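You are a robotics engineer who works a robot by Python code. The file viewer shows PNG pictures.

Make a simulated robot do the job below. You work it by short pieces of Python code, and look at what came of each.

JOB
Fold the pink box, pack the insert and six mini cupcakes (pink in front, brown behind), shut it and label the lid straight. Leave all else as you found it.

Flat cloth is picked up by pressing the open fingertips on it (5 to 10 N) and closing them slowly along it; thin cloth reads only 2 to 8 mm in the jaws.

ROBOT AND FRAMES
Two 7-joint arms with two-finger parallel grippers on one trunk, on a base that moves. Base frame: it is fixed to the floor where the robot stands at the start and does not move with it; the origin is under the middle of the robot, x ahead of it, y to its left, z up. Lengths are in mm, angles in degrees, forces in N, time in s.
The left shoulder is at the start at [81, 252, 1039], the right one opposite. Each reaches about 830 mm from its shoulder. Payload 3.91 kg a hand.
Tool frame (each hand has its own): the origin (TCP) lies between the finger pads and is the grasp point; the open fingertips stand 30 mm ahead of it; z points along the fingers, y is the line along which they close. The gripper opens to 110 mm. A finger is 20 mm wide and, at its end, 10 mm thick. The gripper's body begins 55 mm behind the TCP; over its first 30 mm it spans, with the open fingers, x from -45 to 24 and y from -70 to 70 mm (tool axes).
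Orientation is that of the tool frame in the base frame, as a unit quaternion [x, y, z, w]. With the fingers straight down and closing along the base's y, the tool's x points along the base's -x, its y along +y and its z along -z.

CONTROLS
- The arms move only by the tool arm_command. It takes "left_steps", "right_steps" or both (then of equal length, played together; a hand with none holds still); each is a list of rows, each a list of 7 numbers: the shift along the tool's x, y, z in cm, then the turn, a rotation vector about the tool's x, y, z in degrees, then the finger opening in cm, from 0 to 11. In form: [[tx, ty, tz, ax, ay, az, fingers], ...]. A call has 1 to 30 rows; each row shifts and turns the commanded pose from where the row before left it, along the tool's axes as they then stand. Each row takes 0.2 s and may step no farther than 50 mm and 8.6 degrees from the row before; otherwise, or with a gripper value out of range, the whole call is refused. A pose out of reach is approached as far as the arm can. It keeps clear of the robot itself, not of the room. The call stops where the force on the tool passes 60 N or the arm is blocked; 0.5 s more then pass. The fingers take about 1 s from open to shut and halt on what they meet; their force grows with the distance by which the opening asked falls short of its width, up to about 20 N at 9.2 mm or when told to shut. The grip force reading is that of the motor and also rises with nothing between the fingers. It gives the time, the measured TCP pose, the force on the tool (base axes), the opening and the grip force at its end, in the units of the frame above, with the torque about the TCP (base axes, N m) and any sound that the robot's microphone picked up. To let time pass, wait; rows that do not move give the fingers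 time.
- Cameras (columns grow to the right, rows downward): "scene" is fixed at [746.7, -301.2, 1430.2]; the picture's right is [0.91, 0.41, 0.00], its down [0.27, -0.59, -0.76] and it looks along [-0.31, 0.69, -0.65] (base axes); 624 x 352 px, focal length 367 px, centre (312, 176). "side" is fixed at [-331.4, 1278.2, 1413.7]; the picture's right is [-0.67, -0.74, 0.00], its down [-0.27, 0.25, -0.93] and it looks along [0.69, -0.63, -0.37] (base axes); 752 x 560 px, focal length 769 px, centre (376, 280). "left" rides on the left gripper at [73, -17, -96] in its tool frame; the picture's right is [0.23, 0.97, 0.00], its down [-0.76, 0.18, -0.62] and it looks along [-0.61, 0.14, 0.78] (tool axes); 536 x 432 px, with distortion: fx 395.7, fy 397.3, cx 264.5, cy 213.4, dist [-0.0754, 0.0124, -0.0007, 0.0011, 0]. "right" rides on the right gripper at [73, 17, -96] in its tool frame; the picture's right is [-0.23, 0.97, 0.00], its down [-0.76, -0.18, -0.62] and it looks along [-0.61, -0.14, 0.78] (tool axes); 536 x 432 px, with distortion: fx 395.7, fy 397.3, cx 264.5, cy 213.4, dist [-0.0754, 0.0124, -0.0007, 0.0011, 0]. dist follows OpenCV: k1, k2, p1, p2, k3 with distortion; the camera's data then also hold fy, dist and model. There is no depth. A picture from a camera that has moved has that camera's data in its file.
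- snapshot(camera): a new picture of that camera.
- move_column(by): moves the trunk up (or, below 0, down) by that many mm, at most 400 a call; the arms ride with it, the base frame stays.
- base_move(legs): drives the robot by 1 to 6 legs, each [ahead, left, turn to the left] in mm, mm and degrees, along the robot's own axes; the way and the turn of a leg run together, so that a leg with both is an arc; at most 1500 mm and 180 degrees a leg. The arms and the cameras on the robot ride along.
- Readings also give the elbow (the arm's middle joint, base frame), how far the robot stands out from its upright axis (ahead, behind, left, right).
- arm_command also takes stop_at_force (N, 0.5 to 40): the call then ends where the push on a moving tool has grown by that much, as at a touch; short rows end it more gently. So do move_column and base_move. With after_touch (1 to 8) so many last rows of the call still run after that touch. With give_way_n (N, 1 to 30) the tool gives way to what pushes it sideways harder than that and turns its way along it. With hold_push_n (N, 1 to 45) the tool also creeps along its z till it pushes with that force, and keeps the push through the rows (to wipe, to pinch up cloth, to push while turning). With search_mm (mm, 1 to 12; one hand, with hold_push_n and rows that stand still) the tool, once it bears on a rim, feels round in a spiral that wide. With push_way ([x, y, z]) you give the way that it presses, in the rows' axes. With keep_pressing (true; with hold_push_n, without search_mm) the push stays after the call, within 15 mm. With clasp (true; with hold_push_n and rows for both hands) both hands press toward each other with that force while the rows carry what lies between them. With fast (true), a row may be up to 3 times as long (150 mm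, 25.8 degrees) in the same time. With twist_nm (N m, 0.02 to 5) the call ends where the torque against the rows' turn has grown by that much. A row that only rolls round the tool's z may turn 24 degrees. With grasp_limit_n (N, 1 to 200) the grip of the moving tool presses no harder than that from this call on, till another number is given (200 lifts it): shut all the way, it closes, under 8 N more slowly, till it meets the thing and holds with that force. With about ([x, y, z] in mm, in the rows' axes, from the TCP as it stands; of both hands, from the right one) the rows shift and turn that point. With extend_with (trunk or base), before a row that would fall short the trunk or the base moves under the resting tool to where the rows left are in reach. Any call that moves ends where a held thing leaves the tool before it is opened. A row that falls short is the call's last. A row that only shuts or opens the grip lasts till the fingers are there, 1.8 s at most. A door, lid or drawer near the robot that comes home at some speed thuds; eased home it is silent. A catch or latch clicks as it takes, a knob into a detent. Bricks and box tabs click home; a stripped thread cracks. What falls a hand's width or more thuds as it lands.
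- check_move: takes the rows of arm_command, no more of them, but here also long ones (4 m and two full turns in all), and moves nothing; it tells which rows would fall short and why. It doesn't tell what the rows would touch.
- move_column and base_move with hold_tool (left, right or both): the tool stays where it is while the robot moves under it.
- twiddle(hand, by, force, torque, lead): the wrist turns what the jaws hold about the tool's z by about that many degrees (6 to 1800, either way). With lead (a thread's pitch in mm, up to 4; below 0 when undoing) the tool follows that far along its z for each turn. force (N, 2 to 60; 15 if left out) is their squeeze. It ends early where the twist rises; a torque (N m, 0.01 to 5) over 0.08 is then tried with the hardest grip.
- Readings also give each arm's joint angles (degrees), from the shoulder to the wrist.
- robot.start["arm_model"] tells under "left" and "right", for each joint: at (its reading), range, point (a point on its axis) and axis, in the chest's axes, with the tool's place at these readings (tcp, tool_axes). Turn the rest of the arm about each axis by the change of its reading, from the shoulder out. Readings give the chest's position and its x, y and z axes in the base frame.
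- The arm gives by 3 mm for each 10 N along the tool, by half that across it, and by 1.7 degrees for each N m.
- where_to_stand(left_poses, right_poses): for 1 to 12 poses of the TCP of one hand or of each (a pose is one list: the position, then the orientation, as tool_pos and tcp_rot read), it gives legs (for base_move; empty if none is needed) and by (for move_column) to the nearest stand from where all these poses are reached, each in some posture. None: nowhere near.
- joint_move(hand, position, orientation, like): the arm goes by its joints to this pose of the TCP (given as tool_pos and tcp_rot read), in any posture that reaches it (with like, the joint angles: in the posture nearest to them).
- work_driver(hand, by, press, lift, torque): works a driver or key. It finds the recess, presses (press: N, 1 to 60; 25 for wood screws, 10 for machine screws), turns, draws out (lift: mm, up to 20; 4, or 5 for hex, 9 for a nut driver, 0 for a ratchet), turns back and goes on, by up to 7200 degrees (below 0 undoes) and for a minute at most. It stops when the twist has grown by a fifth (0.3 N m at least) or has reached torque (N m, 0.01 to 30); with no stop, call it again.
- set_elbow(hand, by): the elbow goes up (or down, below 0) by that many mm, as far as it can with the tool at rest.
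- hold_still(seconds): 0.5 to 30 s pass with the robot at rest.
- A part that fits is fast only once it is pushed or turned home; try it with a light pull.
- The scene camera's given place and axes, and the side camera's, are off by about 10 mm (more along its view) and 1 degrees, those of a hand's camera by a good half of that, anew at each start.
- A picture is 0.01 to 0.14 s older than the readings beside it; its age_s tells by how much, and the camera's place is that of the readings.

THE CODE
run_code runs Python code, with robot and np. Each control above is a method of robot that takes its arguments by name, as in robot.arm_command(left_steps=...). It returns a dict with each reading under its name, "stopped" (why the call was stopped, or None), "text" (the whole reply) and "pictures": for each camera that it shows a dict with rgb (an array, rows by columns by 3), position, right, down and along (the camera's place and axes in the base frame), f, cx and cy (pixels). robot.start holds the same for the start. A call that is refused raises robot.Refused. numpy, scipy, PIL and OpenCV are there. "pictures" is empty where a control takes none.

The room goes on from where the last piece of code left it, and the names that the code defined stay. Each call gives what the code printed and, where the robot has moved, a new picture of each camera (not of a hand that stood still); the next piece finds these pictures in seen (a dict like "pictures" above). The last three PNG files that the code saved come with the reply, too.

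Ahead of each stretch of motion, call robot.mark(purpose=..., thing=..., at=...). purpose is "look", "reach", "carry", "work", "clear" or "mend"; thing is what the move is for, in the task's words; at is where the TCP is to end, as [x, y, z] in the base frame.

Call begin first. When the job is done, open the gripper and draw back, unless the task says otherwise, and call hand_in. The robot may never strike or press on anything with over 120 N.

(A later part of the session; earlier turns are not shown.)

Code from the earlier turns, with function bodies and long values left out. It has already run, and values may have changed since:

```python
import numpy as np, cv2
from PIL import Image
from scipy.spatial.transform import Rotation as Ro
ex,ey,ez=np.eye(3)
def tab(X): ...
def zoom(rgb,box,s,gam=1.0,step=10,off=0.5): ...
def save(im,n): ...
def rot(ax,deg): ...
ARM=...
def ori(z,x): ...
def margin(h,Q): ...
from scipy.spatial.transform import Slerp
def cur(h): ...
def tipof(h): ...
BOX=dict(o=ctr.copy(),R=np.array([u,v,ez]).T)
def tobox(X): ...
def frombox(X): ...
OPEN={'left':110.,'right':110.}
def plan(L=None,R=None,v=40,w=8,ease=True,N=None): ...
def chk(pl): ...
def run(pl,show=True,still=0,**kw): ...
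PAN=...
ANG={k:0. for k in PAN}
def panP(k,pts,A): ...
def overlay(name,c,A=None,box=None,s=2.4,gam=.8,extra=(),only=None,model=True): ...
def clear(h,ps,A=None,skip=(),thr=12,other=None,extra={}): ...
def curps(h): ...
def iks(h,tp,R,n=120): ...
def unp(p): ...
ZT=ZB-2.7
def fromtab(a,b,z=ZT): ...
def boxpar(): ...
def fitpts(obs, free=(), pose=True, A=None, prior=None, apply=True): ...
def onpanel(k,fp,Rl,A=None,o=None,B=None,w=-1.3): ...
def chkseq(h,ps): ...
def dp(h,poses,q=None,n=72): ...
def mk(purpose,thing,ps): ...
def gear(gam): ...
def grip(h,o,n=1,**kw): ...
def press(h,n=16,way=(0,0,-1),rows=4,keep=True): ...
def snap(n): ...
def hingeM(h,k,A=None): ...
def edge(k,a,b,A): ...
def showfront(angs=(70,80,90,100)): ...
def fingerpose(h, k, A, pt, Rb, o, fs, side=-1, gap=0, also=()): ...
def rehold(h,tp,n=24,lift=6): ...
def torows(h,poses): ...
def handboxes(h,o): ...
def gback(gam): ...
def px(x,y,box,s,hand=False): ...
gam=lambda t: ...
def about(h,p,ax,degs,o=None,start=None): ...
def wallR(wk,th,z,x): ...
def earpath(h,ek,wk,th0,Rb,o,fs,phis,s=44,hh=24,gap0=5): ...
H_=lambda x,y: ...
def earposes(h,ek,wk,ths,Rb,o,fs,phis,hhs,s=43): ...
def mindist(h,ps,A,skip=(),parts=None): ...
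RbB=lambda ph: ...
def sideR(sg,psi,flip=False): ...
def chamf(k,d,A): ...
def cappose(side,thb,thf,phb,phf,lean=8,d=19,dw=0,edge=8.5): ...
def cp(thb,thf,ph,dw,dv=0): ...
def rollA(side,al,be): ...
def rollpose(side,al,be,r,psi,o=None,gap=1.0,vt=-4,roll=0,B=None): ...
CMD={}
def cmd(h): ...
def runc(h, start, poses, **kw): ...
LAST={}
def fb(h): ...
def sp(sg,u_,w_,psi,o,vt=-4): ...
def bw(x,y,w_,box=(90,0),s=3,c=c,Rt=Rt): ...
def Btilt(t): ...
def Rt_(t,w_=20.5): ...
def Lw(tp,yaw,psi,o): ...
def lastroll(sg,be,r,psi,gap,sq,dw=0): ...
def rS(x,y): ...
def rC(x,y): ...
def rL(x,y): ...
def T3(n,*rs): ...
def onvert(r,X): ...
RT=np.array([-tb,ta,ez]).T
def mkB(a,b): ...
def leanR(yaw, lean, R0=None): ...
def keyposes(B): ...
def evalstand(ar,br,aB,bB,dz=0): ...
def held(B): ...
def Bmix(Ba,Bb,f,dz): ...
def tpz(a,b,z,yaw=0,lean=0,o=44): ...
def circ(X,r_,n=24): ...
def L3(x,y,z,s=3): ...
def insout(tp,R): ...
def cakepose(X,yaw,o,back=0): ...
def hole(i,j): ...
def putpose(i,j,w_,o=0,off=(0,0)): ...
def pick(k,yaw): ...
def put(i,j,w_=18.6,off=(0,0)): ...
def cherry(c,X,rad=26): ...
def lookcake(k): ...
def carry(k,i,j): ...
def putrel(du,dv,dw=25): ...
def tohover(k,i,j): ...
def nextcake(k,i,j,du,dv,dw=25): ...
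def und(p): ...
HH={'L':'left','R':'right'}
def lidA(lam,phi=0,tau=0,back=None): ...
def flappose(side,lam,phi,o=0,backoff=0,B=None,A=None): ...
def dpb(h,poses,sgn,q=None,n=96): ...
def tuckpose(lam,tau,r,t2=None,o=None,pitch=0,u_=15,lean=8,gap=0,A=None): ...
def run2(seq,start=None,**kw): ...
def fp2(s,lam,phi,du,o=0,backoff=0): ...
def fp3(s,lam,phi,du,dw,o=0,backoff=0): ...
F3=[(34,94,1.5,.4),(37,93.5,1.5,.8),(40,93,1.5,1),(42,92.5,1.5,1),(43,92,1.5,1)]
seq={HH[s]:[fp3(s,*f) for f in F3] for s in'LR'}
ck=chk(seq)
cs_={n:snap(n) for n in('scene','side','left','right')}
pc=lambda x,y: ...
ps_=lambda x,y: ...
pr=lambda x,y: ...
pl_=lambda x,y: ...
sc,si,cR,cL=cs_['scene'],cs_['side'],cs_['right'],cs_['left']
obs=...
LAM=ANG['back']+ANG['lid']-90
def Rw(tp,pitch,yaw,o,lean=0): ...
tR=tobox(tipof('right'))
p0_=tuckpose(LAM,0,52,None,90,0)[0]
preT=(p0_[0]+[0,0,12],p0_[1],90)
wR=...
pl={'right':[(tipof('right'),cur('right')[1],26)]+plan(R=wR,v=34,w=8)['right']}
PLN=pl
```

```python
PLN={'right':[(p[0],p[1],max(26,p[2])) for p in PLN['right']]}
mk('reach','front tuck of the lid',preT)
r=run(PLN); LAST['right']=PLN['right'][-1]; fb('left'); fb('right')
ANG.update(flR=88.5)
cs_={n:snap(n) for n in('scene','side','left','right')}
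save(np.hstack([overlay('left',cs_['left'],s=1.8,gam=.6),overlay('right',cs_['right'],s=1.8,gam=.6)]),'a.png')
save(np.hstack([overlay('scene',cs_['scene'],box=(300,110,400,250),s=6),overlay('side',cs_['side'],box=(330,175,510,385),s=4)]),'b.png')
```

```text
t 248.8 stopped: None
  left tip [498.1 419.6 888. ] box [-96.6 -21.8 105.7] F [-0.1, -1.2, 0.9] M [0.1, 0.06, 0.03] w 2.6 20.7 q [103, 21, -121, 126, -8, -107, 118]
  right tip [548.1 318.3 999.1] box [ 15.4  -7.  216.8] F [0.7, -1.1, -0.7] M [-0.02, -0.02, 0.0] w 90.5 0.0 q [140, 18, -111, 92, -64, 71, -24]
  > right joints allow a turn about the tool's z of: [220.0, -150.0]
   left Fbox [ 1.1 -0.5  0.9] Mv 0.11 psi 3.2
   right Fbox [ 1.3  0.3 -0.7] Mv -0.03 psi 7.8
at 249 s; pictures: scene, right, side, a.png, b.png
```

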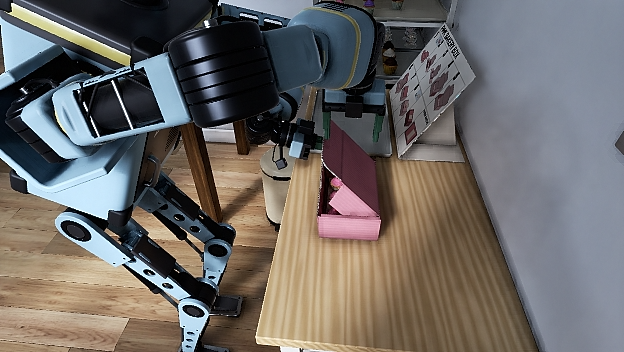

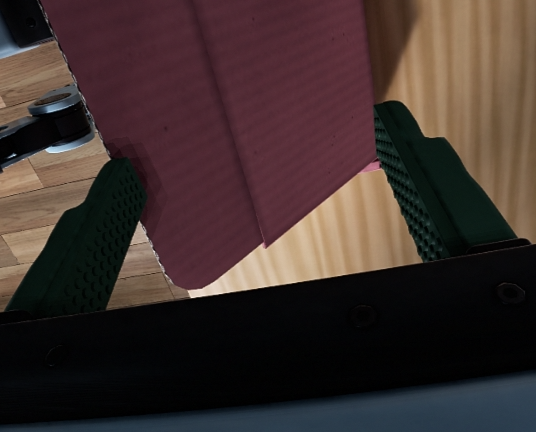

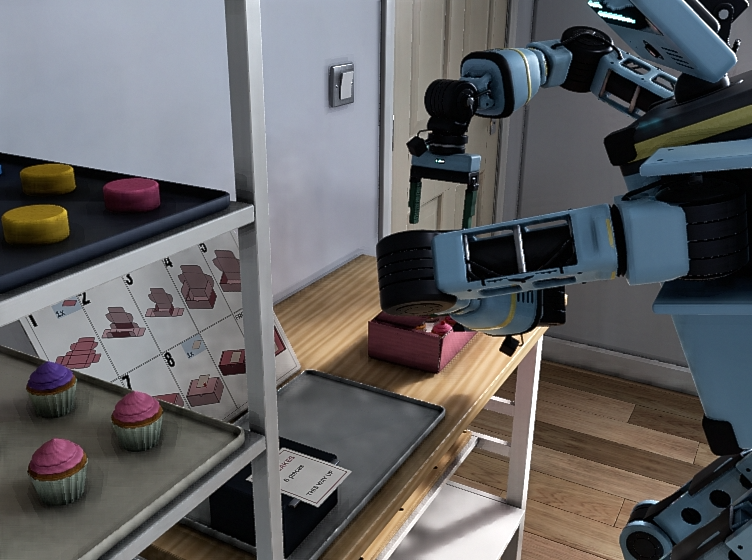

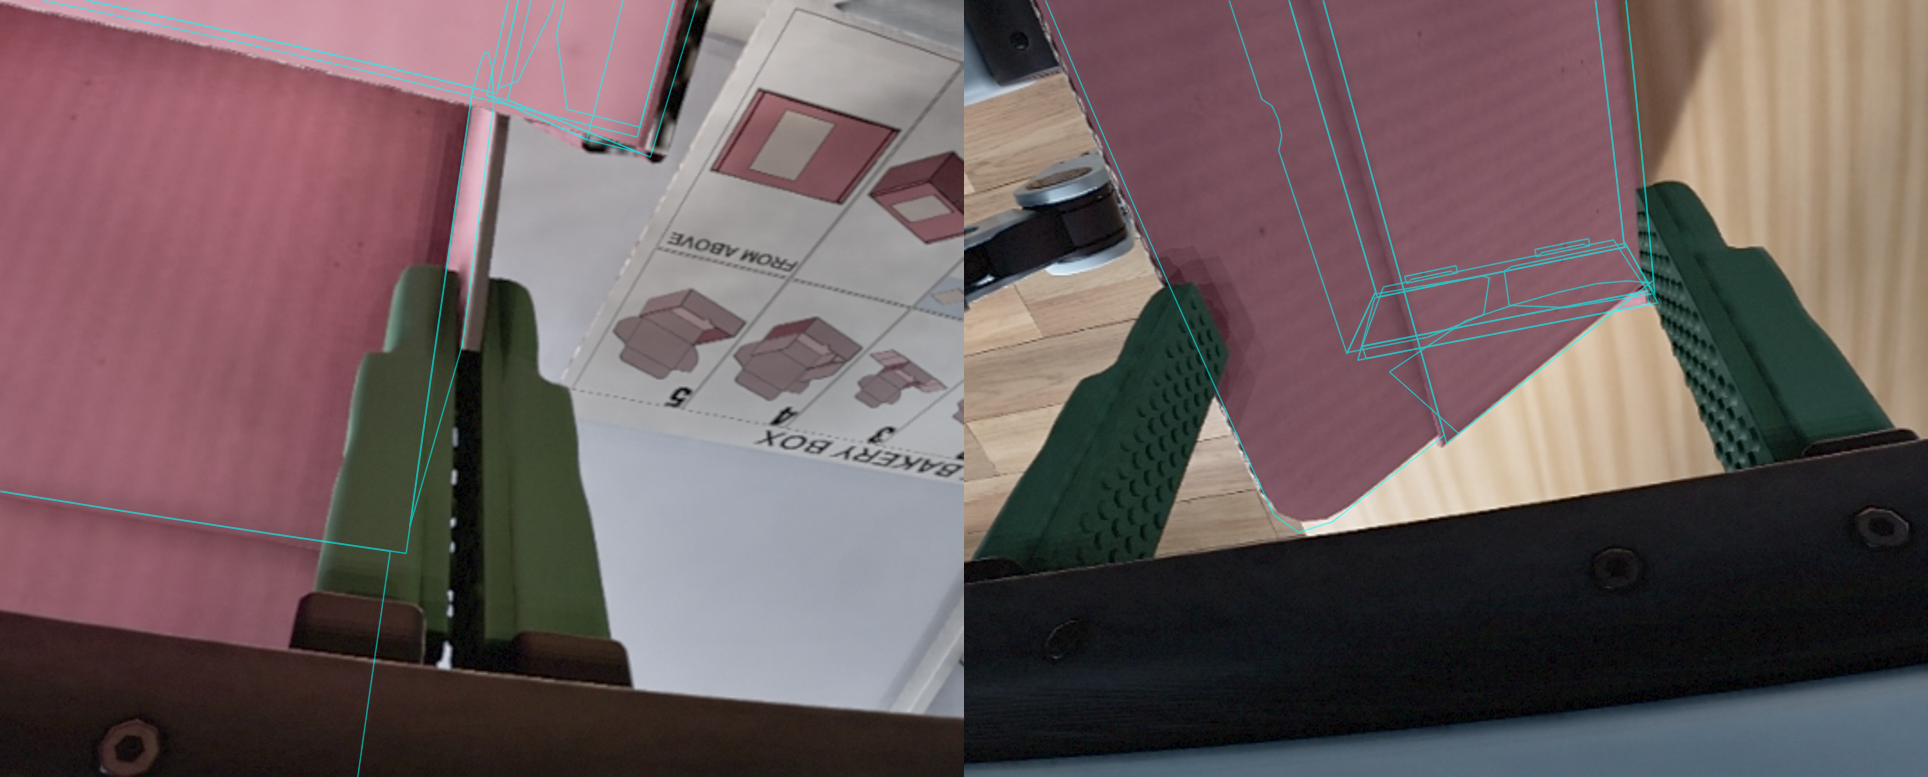

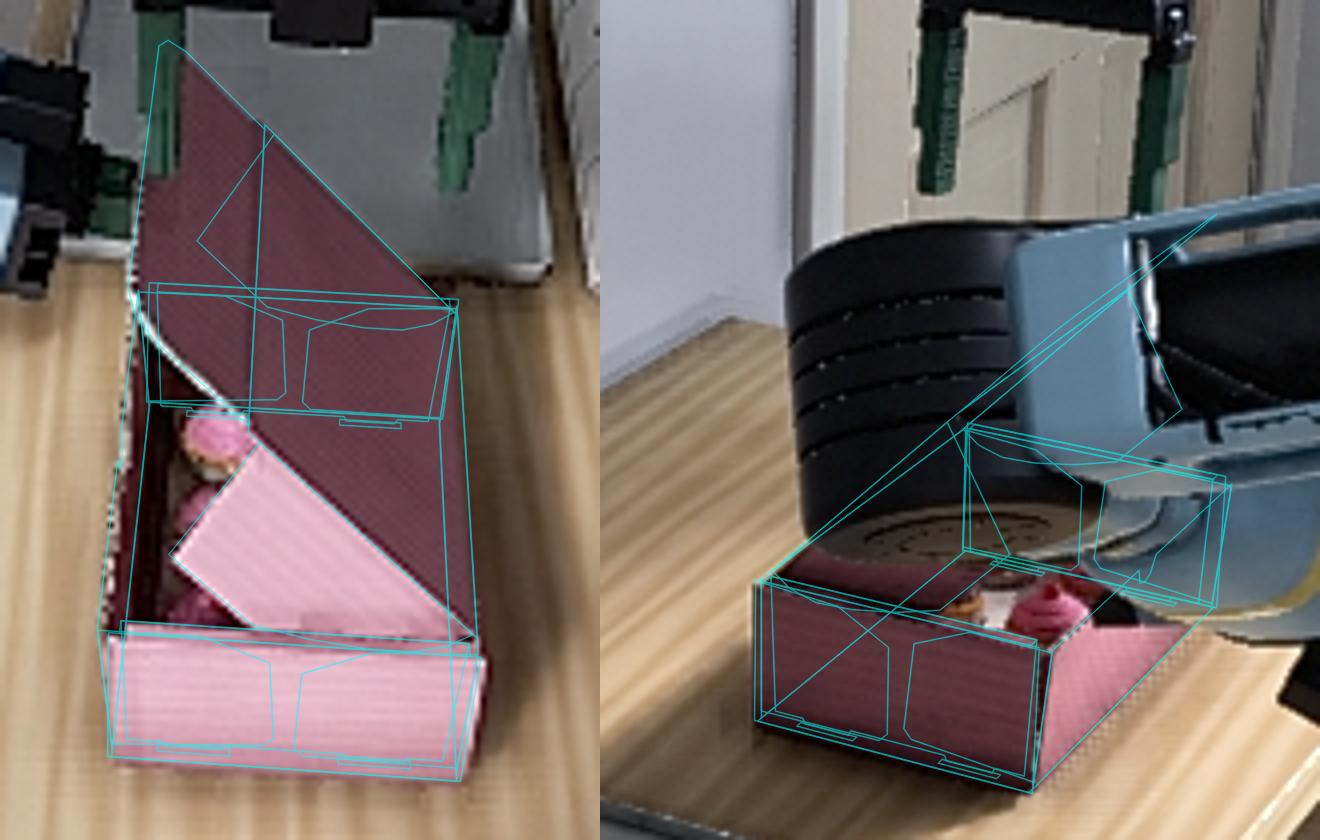

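```python
for tau in(66,70,74,78): print(tau,clear('left',curps('left'),lidA(LAM,92,tau),skip=('flL',),thr=10))
TS1=[(LAM,0,48,None,90,0),(LAM,10,48,None,90,-1),(LAM,20,48,None,90,-2),(LAM,31,48,None,92,-4),(LAM,42,48,None,94,-6),(LAM,53,48,None,96,-9),(LAM,64,48,None,97,-12),(LAM,72,48,None,97,-14)]
PT=[tuckpose(*a) for a in TS1]
for a,(p,A) in zip(TS1,PT): print(a[1],tobox(p[0]).round(1),clear('right',p,A,thr=12,other=curps('left')))
mk('work','front tuck of the lid',PT[-1][0])
r=run2(plan(R=[p for p,A in PT],v=10,w=3),start={'right':LAST['right']}); fb('left')
ANG.update(tuck=72)
cs_={n:snap(n) for n in('scene','side','left','right')}
save(np.hstack([overlay('left',cs_['left'],s=1.8,gam=.6),overlay('right',cs_['right'],s=1.8,gam=.6)]),'a.png')
save(np.hstack([overlay('scene',cs_['scene'],box=(300,110,400,250),s=6),overlay('side',cs_['side'],box=(330,175,510,385),s=4)]),'b.png')
```

```text
66 ['fin-/tuck 9']
70 ['fin-/tuck 6']
74 ['fin-/tuck 3']
78 ['fin-/tuck -0']
0 [ 15.   -3.8 201.2] ['tip-/tuck -1']
10 [ 15.  -11.1 194. ] ['tip-/tuck -0']
20 [ 15.  -17.  185.4] ['tip-/tuck -0']
31 [ 15.  -20.8 173.8] ['tip-/tuck -0']
42 [ 15.  -22.2 161.4] ['tip-/tuck -1']
53 [ 15.  -21.7 149.6] ['tip-/tuck 0']
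64 [ 15. -20. 138.] ['tip+/lid 10', 'tip-/tuck -0']
72 [ 15.  -18.1 130. ] ['tip+/lid 5', 'tip-/tuck 0']
t 251.4 stopped: None
  left tip [499.3 420.2 888.1] box [-96.8 -20.6 105.8] F [1.2, 0.9, 0.8] M [0.06, 0.11, 0.06] w 2.6 19.2 q [103, 21, -121, 125, -8, -107, 118]
  right tip [536.5 315.6 914.9] box [ 14.2 -18.8 132.6] F [-0.6, -0.4, 4.2] M [-0.14, 0.25, 0.03] w 96.9 1.2 q [128, 15, -112, 82, -58, 74, -31]
  > right joints allow a turn about the tool's z of: [220.0, -140.0]
   right Fbox [ 0.2 -0.7  4.2] Mv -0.05 psi 8.3
   left Fbox [-0.5  1.4  0.8] Mv 0.09 psi 3.8
at 251 s; pictures: scene, right, side, a.png, b.png
```

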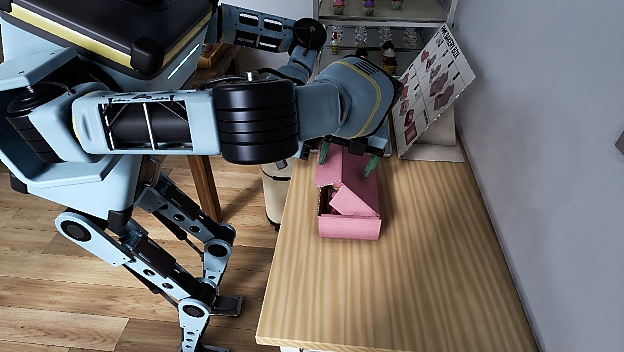

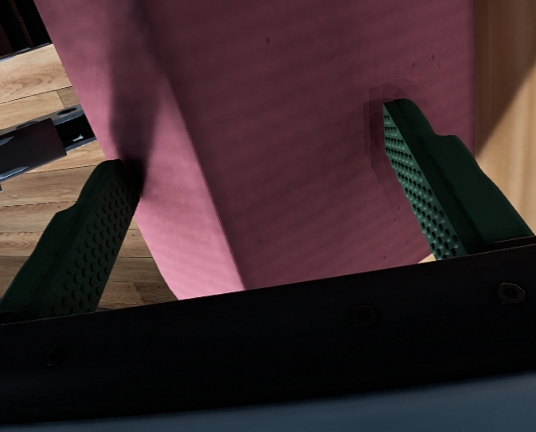

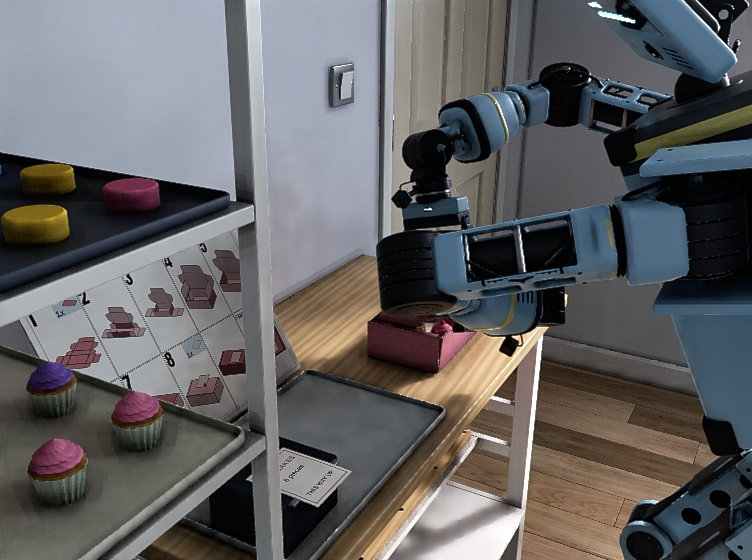

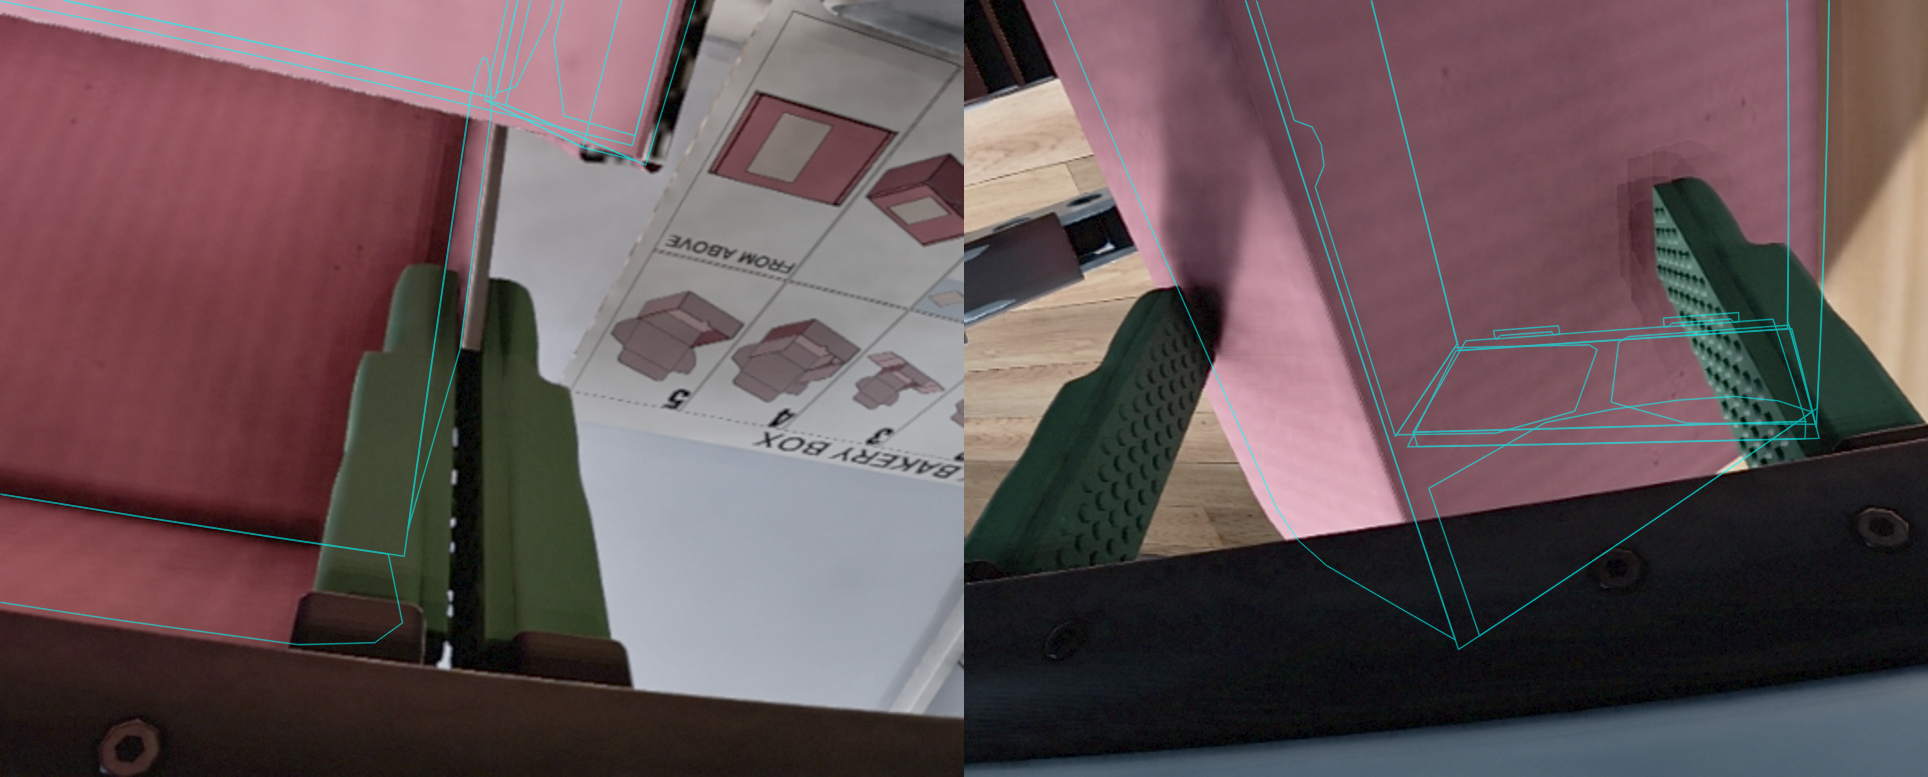

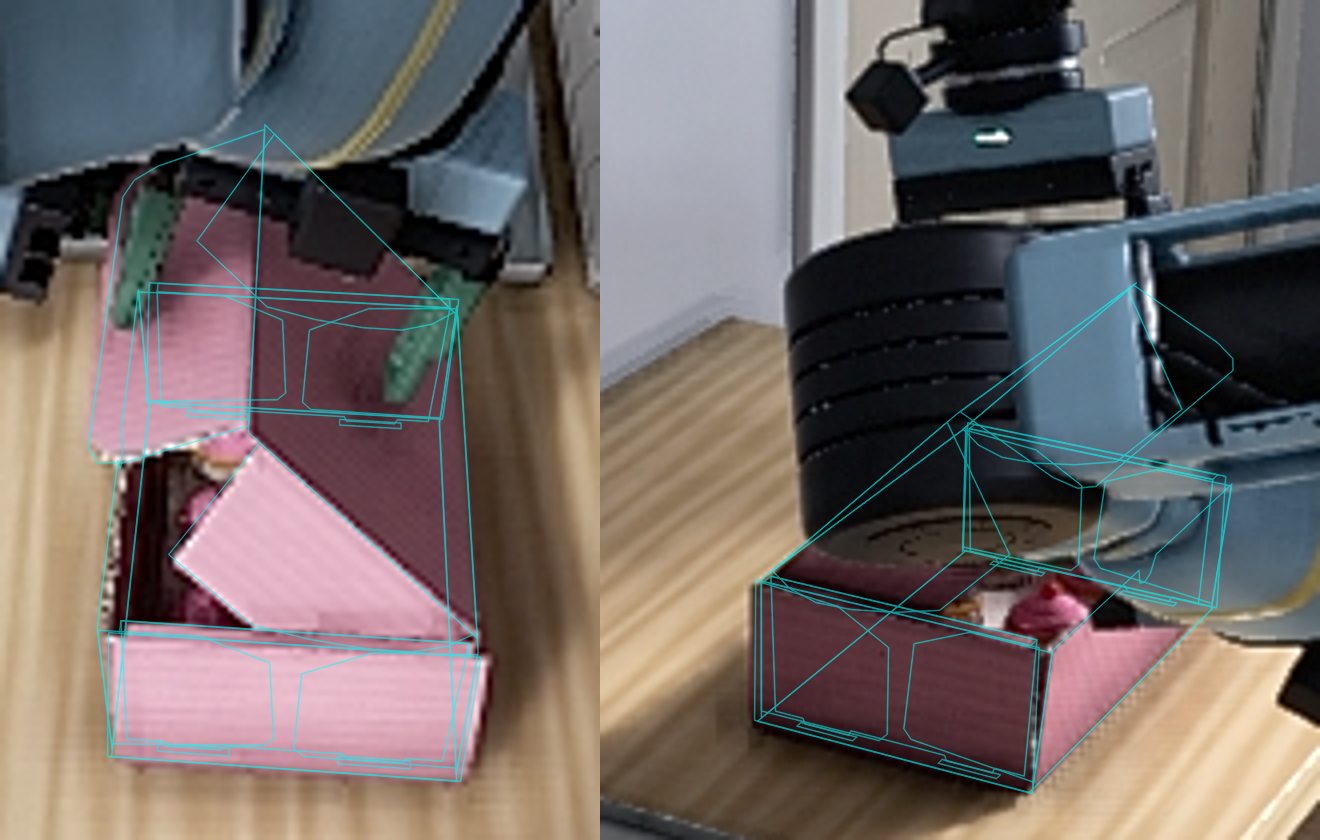

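```python
print('moments about lid hinge L,R',hingeM('left','lid'),hingeM('right','lid'),'tuck',hingeM('right','tuck'))
def labR(yaw,pitch,R0=None):
    # fingers level, pointing +v turned by yaw (ccw), label plane pitched down about u; camera on the left
    return (RT if R0 is None else R0)@rot(ex,-pitch)@rot(ez,yaw)@ori((0,1,0),(-1,0,0))
def bestq(h,tp,R,sgn):
    Q,E,L=iks(h,tp,R,96)
    if len(Q): k=Q[:,5]*sgn>0; Q,E=Q[k],E[k]
    if not len(Q): return 'none L%d'%L
    j=margin(h,Q).argmax(); return 'm%d L%d q%s elbow %s'%(margin(h,Q)[j],L,Q[j].round(0).astype(int).tolist(),tab(E[j]).round(0).tolist())
for yw in(15,0,-15,-25,-35):
    print(yw,'pick ',bestq('left',fromtab(43,905,ZT+79),labR(yw,0),-1))
    print(yw,'mid  ',bestq('left',fromtab(60,620,ZT+105),labR(yw,5),-1))
    print(yw,'place',bestq('left',frombox((19,-36,85)),labR(yw,10),-1))
```

```text
moments about lid hinge L,R -0.24330767056161 -0.546932861625725 tuck -0.24051192065792432
15 pick  m27 L386 q[-14, 23, 28, 117, -106, -5, 51] elbow [-464.0, 768.0, 903.0]
15 mid   m6 L289 q[-9, -4, -11, 137, -58, -27, -45] elbow [-456.0, 592.0, 861.0]
15 place m18 L472 q[47, -4, -72, 96, -62, -94, -19] elbow [-164.0, 570.0, 845.0]
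0 pick  m34 L420 q[-29, 49, 23, 109, -126, -25, 89] elbow [-447.0, 883.0, 1007.0]
0 mid   m4 L278 q[-11, 0, -1, 140, -2, -18, -89] elbow [-465.0, 622.0, 865.0]
0 place m29 L428 q[49, 6, -75, 107, -52, -84, -18] elbow [-150.0, 632.0, 846.0]
-15 pick  m45 L462 q[42, 94, -84, 99, -104, -67, 91] elbow [-286.0, 958.0, 1144.0]
-15 mid   m6 L287 q[-9, 4, 10, 138, 56, -26, -134] elbow [-456.0, 651.0, 861.0]
-15 place m29 L396 q[31, 7, -55, 115, -49, -52, -35] elbow [-244.0, 640.0, 819.0]
-25 pick  m45 L492 q[57, 93, -96, 91, -118, -68, 103] elbow [-286.0, 958.0, 1136.0]
-25 mid   m9 L303 q[-6, 7, 16, 135, 76, -36, -146] elbow [-441.0, 672.0, 855.0]
-25 place m26 L385 q[22, 4, -42, 117, -29, -35, -58] elbow [-289.0, 627.0, 815.0]
-35 pick  m30 L523 q[-36, 92, -3, 82, -128, -74, 112] elbow [-268.0, 957.0, 1128.0]
-35 mid   m14 L325 q[-2, 10, 19, 130, 88, -47, -152] elbow [-419.0, 694.0, 849.0]
-35 place m26 L383 q[22, 6, -36, 118, -1, -29, -81] elbow [-289.0, 639.0, 816.0]
at 251 s; pictures: none, as the robot has not moved
```

```python
import inspect
print({k:(v[0],v[1],v[2],v[3]) for k,v in PAN.items() if k in ['lid','tuck','flL','flR','front','back']})
cs=snap('scene'); cl=snap('left'); cr=snap('right'); cd=snap('side')
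save(np.array(Image.fromarray(cs['rgb']).resize((1248,704),Image.BICUBIC)),'a.png')
save(np.hstack([cl['rgb'],cr['rgb']]),'b.png')
save(cd['rgb'],'c.png')
```

```text
(name, c, A=None, box=None, s=2.4, gam=0.8, extra=(), only=None, model=True)
{'front': ('base', (0, -66.5), (-1, 0), [(-104, -66.5), (104, -66.5), (104, -134), (10, -134), (6, -126), (0, -124), (-6, -126), (-10, -134), (-104, -134)]), 'back': ('base', (0, 66.5), (1, 0), [(-104, 66.5), (104, 66.5), (104, 134.5), (-104, 134.5)]), 'lid': ('back', (0, 134.5), (1, 0), [(-97, 134.5), (97, 134.5), (97, 263), (-97, 263)]), 'tuck': ('lid', (0, 263), (1, 0), [(-93.5, 263), (93.5, 263), (93.5, 311), (89, 321.5), (79, 326), (-79, 326), (-89, 321.5), (-93.5, 311)]), 'flR': ('lid', (97, 0), (0, -1), [(97, 137), (108, 138), (120, 144), (132, 156), (145, 173), (156.5, 192), (156.5, 238), (97, 257)]), 'flL': ('lid', (-97, 0), (0, 1), [(-97, 137), (-108, 138), (-120, 144), (-132, 156), (-145, 173), (-156.5, 192), (-156.5, 238), (-97, 257)])}
at 251 s; pictures: a.png, b.png, c.png
```

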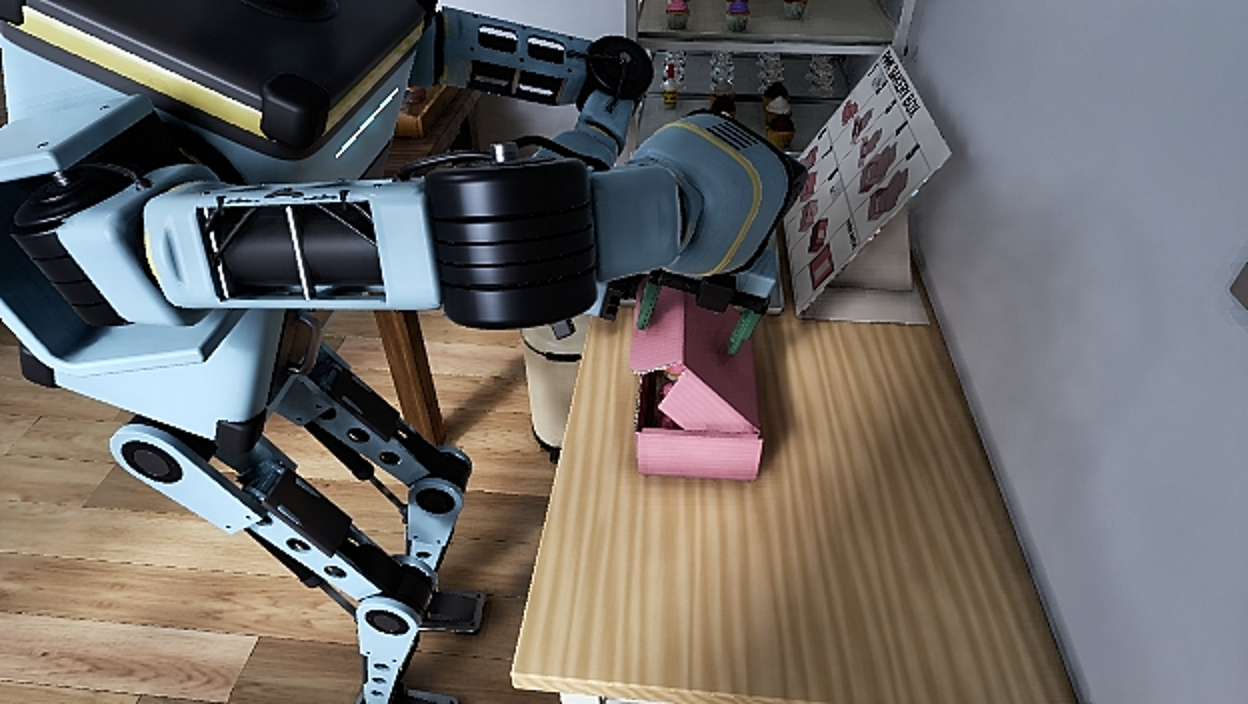

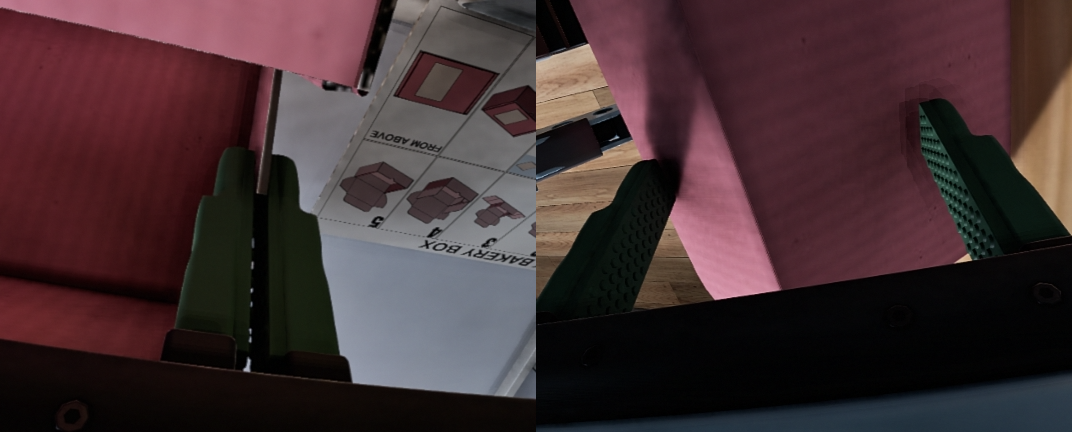

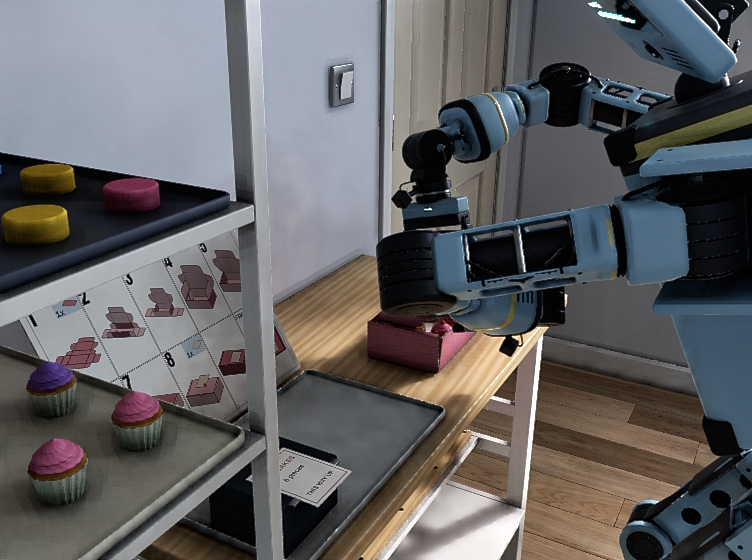

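```python
for h in('left','right'): print(h,[j['range'] for j in robot.start['arm_model'][h]['joints']] if 'joints' in robot.start['arm_model'][h] else robot.start['arm_model'][h].keys())
print(tobox(LAST['left'][0]),BOX['R'].T@LAST['left'][1],LAST['left'][2]); print(tobox(LAST['right'][0]),LAST['right'][2])
for a in [(43.5,71,46,57),(47,84,47,55),(52,97,45,50),(57,105,43,46),(62,106,40,43),(67,104,36,42)]:
    p,A=tuckpose(*a); Rb=BOX['R'].T@p[1]
    print(a,tobox(p[0]),'o %.1f'%p[2],'pitch %.1f'%np.degrees(np.arctan2(Rb[2,1],Rb[1,1])),'tuck tip',panP('tuck',[(0,326)],A)[0].round(1),clear('right',p,A,thr=3))
```

```text
left dict_keys(['at', 'range', 'point', 'axis', 'slides', 'tcp', 'tool_axes'])
right dict_keys(['at', 'range', 'point', 'axis', 'slides', 'tcp', 'tool_axes'])
[-95.7 -21.8 106.9] [[ 0.  -1.  -0. ]
 [-0.3 -0.   1. ]
 [-1.  -0.  -0.3]] 0
[ 15.  -18.1 130. ] 97.0
(43.5, 71, 46, 57) [ 15.  -17.4 126.8] o 98.3 pitch -19.7 tuck tip [  0.  -78.6 135.1] ['tip+/lid 0', 'tip-/tuck 1']
(47, 84, 47, 55) [ 15.  -17.6 116.1] o 93.0 pitch -12.0 tuck tip [  0.  -74.3 114.3] ['tip+/lid -1', 'tip-/tuck 0']
(52, 97, 45, 50) [ 15.  -14.9 104.5] o 87.5 pitch -6.2 tuck tip [  0.  -66.5  93.1] ['tip+/lid -0', 'tip-/tuck 1']
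(57, 105, 43, 46) [ 15.  -12.9  95.8] o 84.5 pitch -2.3 tuck tip [  0.  -60.   78.1] ['tip+/lid 1', 'tip-/tuck 0']
(62, 106, 40, 43) [ 15.  -13.   89.4] o 85.7 pitch -0.1 tuck tip [  0.  -59.4  66.7] ['tip+/lid -1', 'tip-/tuck 1']
(67, 104, 36, 42) [ 15.  -14.5  84.2] o 87.1 pitch 1.8 tuck tip [  0.  -60.9  56. ] ['tip+/lid 0', 'tip-/tuck -0']
at 251 s; pictures: none, as the robot has not moved
```

```python
print(ARM['left']['lim'].tolist())
def lp(a,b,z,yaw,pitch,o=30): return (fromtab(a,b,ZT+z),labR(yaw,pitch),o)
for a,b,z in [(93,524,115),(110,560,115),(120,620,110),(120,680,110),(80,740,100),(40,800,90),(15,860,80),(43,905,79)]:
    for yaw in(-25,-10,10):
        for pitch in (0,10):
            p=lp(a,b,z,yaw,pitch); print((a,b,z),yaw,pitch,bestq('left',p[0],p[1],-1))
```

```text
[[-66.0, 170.0], [-23.0, 147.0], [-147.0, 147.0], [2.0, 144.0], [-164.0, 164.0], [-115.0, 115.0], [-172.0, 172.0]]
(93, 524, 115) -25 0 m11 L314 q[0, -1, -1, 132, 57, -29, -145] elbow [-409.0, 620.0, 837.0]
(93, 524, 115) -25 10 m6 L289 q[2, -1, -1, 137, 38, -41, -122] elbow [-396.0, 619.0, 833.0]
(93, 524, 115) -10 0 m10 L310 q[-4, -5, -10, 133, 13, -16, -112] elbow [-427.0, 589.0, 847.0]
(93, 524, 115) -10 10 m5 L282 q[-1, -5, -11, 139, 1, -33, -99] elbow [-414.0, 587.0, 841.0]
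(93, 524, 115) 10 0 m15 L334 q[-1, -6, -25, 128, -78, -30, -32] elbow [-413.0, 578.0, 842.0]
(93, 524, 115) 10 10 m10 L308 q[-1, -12, -24, 133, -55, -36, -61] elbow [-412.0, 541.0, 850.0]
(110, 560, 115) -25 0 m14 L325 q[3, 3, 4, 130, 64, -32, -145] elbow [-391.0, 641.0, 831.0]
(110, 560, 115) -25 10 m9 L301 q[5, 3, 5, 135, 46, -43, -123] elbow [-377.0, 642.0, 827.0]
(110, 560, 115) -10 0 m11 L315 q[0, -2, -4, 132, 24, -18, -117] elbow [-410.0, 609.0, 838.0]
(110, 560, 115) -10 10 m6 L287 q[2, -2, -5, 138, 11, -35, -102] elbow [-395.0, 608.0, 833.0]
(110, 560, 115) 10 0 m15 L330 q[1, -6, -17, 129, -66, -25, -40] elbow [-404.0, 581.0, 838.0]
(110, 560, 115) 10 10 m9 L304 q[2, -9, -17, 134, -44, -36, -66] elbow [-395.0, 561.0, 838.0]
(120, 620, 110) -25 0 m18 L346 q[5, 8, 12, 126, 77, -34, -150] elbow [-380.0, 678.0, 832.0]
(120, 620, 110) -25 10 m13 L323 q[7, 9, 13, 130, 59, -44, -128] elbow [-368.0, 681.0, 829.0]
(120, 620, 110) -10 0 m14 L326 q[1, 3, 5, 130, 43, -20, -127] elbow [-400.0, 644.0, 834.0]
(120, 620, 110) -10 10 m8 L299 q[4, 3, 6, 135, 26, -36, -107] elbow [-386.0, 645.0, 830.0]
(120, 620, 110) 10 0 m14 L327 q[1, -4, -6, 130, -46, -20, -52] elbow [-400.0, 599.0, 835.0]
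(120, 620, 110) 10 10 m8 L300 q[4, -4, -7, 135, -28, -36, -72] elbow [-386.0, 597.0, 830.0]
(120, 680, 110) -25 0 m22 L366 q[-2, 51, -2, 121, -136, -7, 89] elbow [-361.0, 883.0, 950.0]
(120, 680, 110) -25 10 m17 L344 q[7, 15, 21, 126, 72, -45, -133] elbow [-368.0, 718.0, 838.0]
(120, 680, 110) -10 0 m16 L337 q[2, 8, 14, 128, 61, -22, -136] elbow [-398.0, 679.0, 838.0]
(120, 680, 110) -10 10 m11 L311 q[4, 9, 15, 133, 41, -36, -113] elbow [-385.0, 683.0, 834.0]
(120, 680, 110) 10 0 m13 L324 q[1, 2, 3, 130, -27, -18, -62] elbow [-400.0, 634.0, 834.0]
(120, 680, 110) 10 10 m8 L297 q[4, 2, 3, 136, -13, -35, -77] elbow [-386.0, 635.0, 829.0]
(80, 740, 100) -25 0 m26 L381 q[-20, 63, 7, 118, -133, -24, 93] elbow [-377.0, 921.0, 1024.0]
(80, 740, 100) -25 10 m21 L359 q[-1, 19, 31, 123, 91, -45, -145] elbow [-408.0, 747.0, 862.0]
(80, 740, 100) -10 0 m18 L346 q[-14, 34, 13, 126, -143, -3, 87] elbow [-440.0, 815.0, 920.0]
(80, 740, 100) -10 10 m12 L320 q[-4, 13, 26, 131, 64, -33, -126] elbow [-429.0, 712.0, 858.0]
(80, 740, 100) 10 0 m12 L320 q[-7, 6, 13, 131, -12, -11, -67] elbow [-442.0, 666.0, 855.0]
(80, 740, 100) 10 10 m6 L291 q[-5, 6, 14, 137, 3, -28, -82] elbow [-432.0, 668.0, 850.0]
(40, 800, 90) -25 0 m32 L409 q[60, 94, -98, 112, -110, -60, 83] elbow [-290.0, 958.0, 1141.0]
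(40, 800, 90) -25 10 m27 L387 q[75, 99, -108, 117, -111, -45, 90] elbow [-317.0, 957.0, 1160.0]
(40, 800, 90) -10 0 m23 L370 q[-28, 45, 19, 120, -137, -19, 91] elbow [-459.0, 865.0, 991.0]
(40, 800, 90) -10 10 m17 L343 q[-12, 17, 35, 126, 89, -32, -144] elbow [-464.0, 736.0, 887.0]
(40, 800, 90) 10 0 m15 L332 q[-14, 10, 23, 129, 42, -3, -110] elbow [-477.0, 691.0, 880.0]
(40, 800, 90) 10 10 m9 L302 q[-13, 10, 26, 135, 25, -20, -93] elbow [-473.0, 693.0, 878.0]
(15, 860, 80) -25 0 m42 L451 q[55, 95, -98, 102, -115, -68, 93] elbow [-294.0, 958.0, 1148.0]
(15, 860, 80) -25 10 m37 L430 q[68, 101, -106, 107, -120, -54, 101] elbow [-320.0, 956.0, 1170.0]
(15, 860, 80) -10 0 m32 L408 q[44, 95, -91, 112, -95, -71, 76] elbow [-291.0, 958.0, 1149.0]
(15, 860, 80) -10 10 m26 L383 q[77, 103, -116, 118, -96, -52, 77] elbow [-335.0, 955.0, 1168.0]
(15, 860, 80) 10 0 m21 L362 q[-22, 22, 26, 122, -134, -8, 78] elbow [-497.0, 762.0, 926.0]
(15, 860, 80) 10 10 m15 L333 q[-17, 14, 34, 128, 56, -16, -116] elbow [-489.0, 719.0, 898.0]
(43, 905, 79) -25 0 m45 L492 q[57, 93, -96, 91, -118, -68, 103] elbow [-286.0, 958.0, 1136.0]
(43, 905, 79) -25 10 m47 L473 q[17, 99, -59, 96, -115, -62, 107] elbow [-271.0, 957.0, 1175.0]
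(43, 905, 79) -10 0 m41 L447 q[52, 94, -94, 103, -98, -67, 85] elbow [-290.0, 958.0, 1144.0]
(43, 905, 79) -10 10 m35 L424 q[68, 100, -104, 108, -99, -51, 88] elbow [-317.0, 957.0, 1167.0]
(43, 905, 79) 10 0 m29 L396 q[-18, 30, 27, 115, -132, -9, 82] elbow [-467.0, 802.0, 929.0]
(43, 905, 79) 10 10 m23 L370 q[-11, 20, 37, 120, 63, -18, -120] elbow [-457.0, 753.0, 890.0]
at 251 s; pictures: none, as the robot has not moved
```

```python
L0=LAST['left']; RL=L0[1]
Ln=[(frombox((-95.7,-45,107)),RL,18),(frombox((-98,-68,107)),RL,22)]
Lw=(frombox((-185,-62,112)),labR(-12,4),30)
Lm=(frombox((-130,-72,110)),Slerp([0,1],Ro.from_matrix([RL,Lw[1]]))(.25).as_matrix(),24)
pR,A1=tuckpose(43.5,71,46,57)
OPEN_=dict(OPEN); OPEN['left']=16
pl=plan(L=Ln+[Lm,Lw],v=25,w=8); OPEN.update(OPEN_)
Q=dpb('left',pl['left'],-1)
for p,q in zip(pl['left'],Q): print(tobox(p[0]),'%.0f'%p[2],q.round().astype(int).tolist(),'m%d'%margin('left',q),clear('left',p,A1,thr=6,other=pR))
print(chkseq('left',pl['left']))
rt=[Lw,lp(120,620,110,-22,3),lp(90,730,100,-22,2),lp(30,820,88,-20,0),lp(5,895,79,-15,0),lp(43,905,79,-15,0)]
Q2=dpb('left',rt,-1,q=Q[-1])
for q in Q2: print(q.round().astype(int).tolist(),'m%d'%margin('left',q))
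```

```text
[-95.8 -32.7 106.6] 17 [90, 26, -108, 127, -19, -106, 104] m9 ['tip+/flL 6']
[-96.5 -57.  107. ] 20 [77, 28, -99, 130, -29, -105, 93] m10 []
[-101.2  -71.6  107.2] 22 [72, 29, -96, 132, -34, -104, 85] m10 []
[-112.7  -73.6  108.4] 23 [71, 31, -97, 133, -36, -103, 78] m10 []
[-125.5  -72.6  109.7] 24 [71, 34, -98, 134, -38, -101, 71] m10 []
[-134.2  -71.5  110.2] 24 [71, 36, -98, 134, -40, -99, 65] m9 []
[-141.9  -70.5  110.6] 25 [71, 39, -99, 134, -42, -97, 58] m9 []
[-149.3  -69.5  110.9] 26 [71, 41, -100, 135, -44, -94, 52] m9 []
[-156.3  -68.4  111.2] 26 [71, 43, -100, 135, -45, -92, 46] m9 []
[-162.8  -67.3  111.5] 27 [71, 46, -101, 135, -47, -89, 40] m9 []
[-168.9  -66.1  111.7] 28 [72, 48, -101, 135, -48, -87, 34] m9 []
[-174.3  -64.9  111.8] 28 [72, 50, -102, 135, -49, -84, 28] m8 []
[-179.2  -63.7  111.9] 29 [73, 52, -102, 135, -50, -81, 22] m8 []
[-183.2  -62.6  112. ] 30 [73, 54, -103, 135, -51, -78, 16] m8 []
[-185.  -62.  112.] 30 [74, 55, -103, 135, -51, -77, 13] m8 []
every row is in reach
[74, 55, -103, 135, -51, -77, 13] m8
[79, 73, -105, 128, -66, -52, 37] m15
[74, 88, -105, 121, -91, -49, 64] m23
[67, 95, -108, 112, -106, -62, 80] m31
[63, 97, -109, 103, -106, -70, 88] m37
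[79, 95, -118, 99, -107, -64, 92] m28
at 251 s; pictures: scene, side
```

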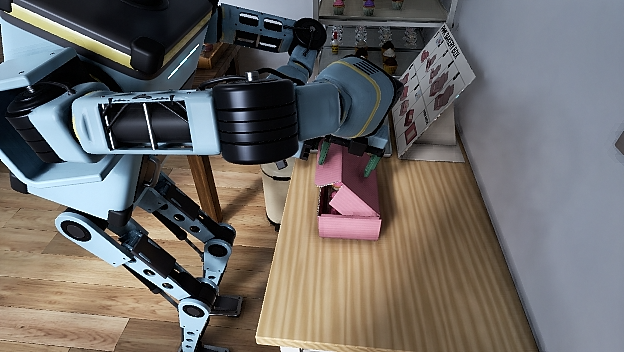

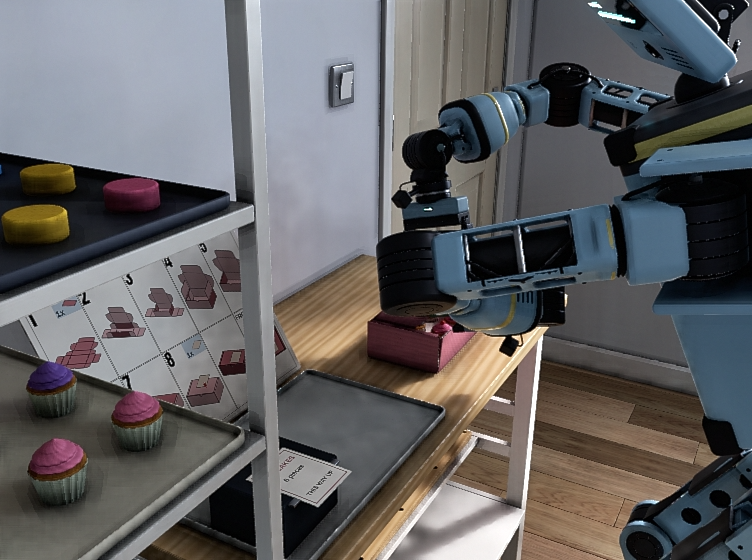

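```python
mk('work','lid and tuck of the box',pR)
p0=LAST['right']
mid=((p0[0]+pR[0])/2,Slerp([0,1],Ro.from_matrix([p0[1],pR[1]]))(.5).as_matrix(),97)
pR=(pR[0],pR[1],97)
r=run2({'right':[mid,pR]},start={'right':p0})
mk('clear','left lid flap',L0)
r=grip('left',16); fb('left'); fb('right')
cs=snap('scene'); cr=snap('right'); cl=snap('left')
save(overlay('scene',cs,A1,box=(295,125,405,250),s=7),'a.png')
save(np.hstack([overlay('left',cl,A1,s=1.5),overlay('right',cr,A1,s=1.5)]),'b.png')
```

```text
t 252.1 stopped: None
  left tip [499.6 420.3 888.2] box [-96.8 -20.3 105.9] F [0.6, 1.8, 0.2] M [0.08, 0.2, 0.11] w 2.6 20.3 q [103, 21, -120, 125, -8, -107, 118]
  right tip [537.2 316.7 911.8] box [ 13.4 -17.9 129.5] F [-2.2, -2.1, 4.7] M [-0.07, 0.13, 0.03] w 97.4 1.8 q [125, 13, -111, 75, -54, 79, -35]
  > right joints allow a turn about the tool's z of: [230.0, -140.0]
   right Fbox [ 1.3 -2.8  4.7] Mv -0.02 psi 8.7
t 253.2 stopped: None
  left tip [497.  418.4 887.3] box [-95.8 -23.3 105. ] F [0.2, 0.4, 0.9] M [-0.03, -0.01, -0.01] w 16.1 0.1 q [103, 21, -120, 126, -8, -106, 118]
  right tip [537.  316.7 911.5] box [ 13.4 -18.1 129.2] F [-0.4, -1.5, 3.8] M [-0.07, 0.13, 0.05] w 97.2 1.5 q [125, 13, -111, 75, -54, 79, -35]
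  > left joints allow a turn about the tool's z of: [330.0, -130.0]
   left Fbox [-0.3  0.3  0.9] Mv -0.03 psi 2.0
   right Fbox [ 1.3 -0.9  3.8] Mv -0.02 psi 8.7
at 253 s; pictures: scene, right, left, side, a.png, b.png
```

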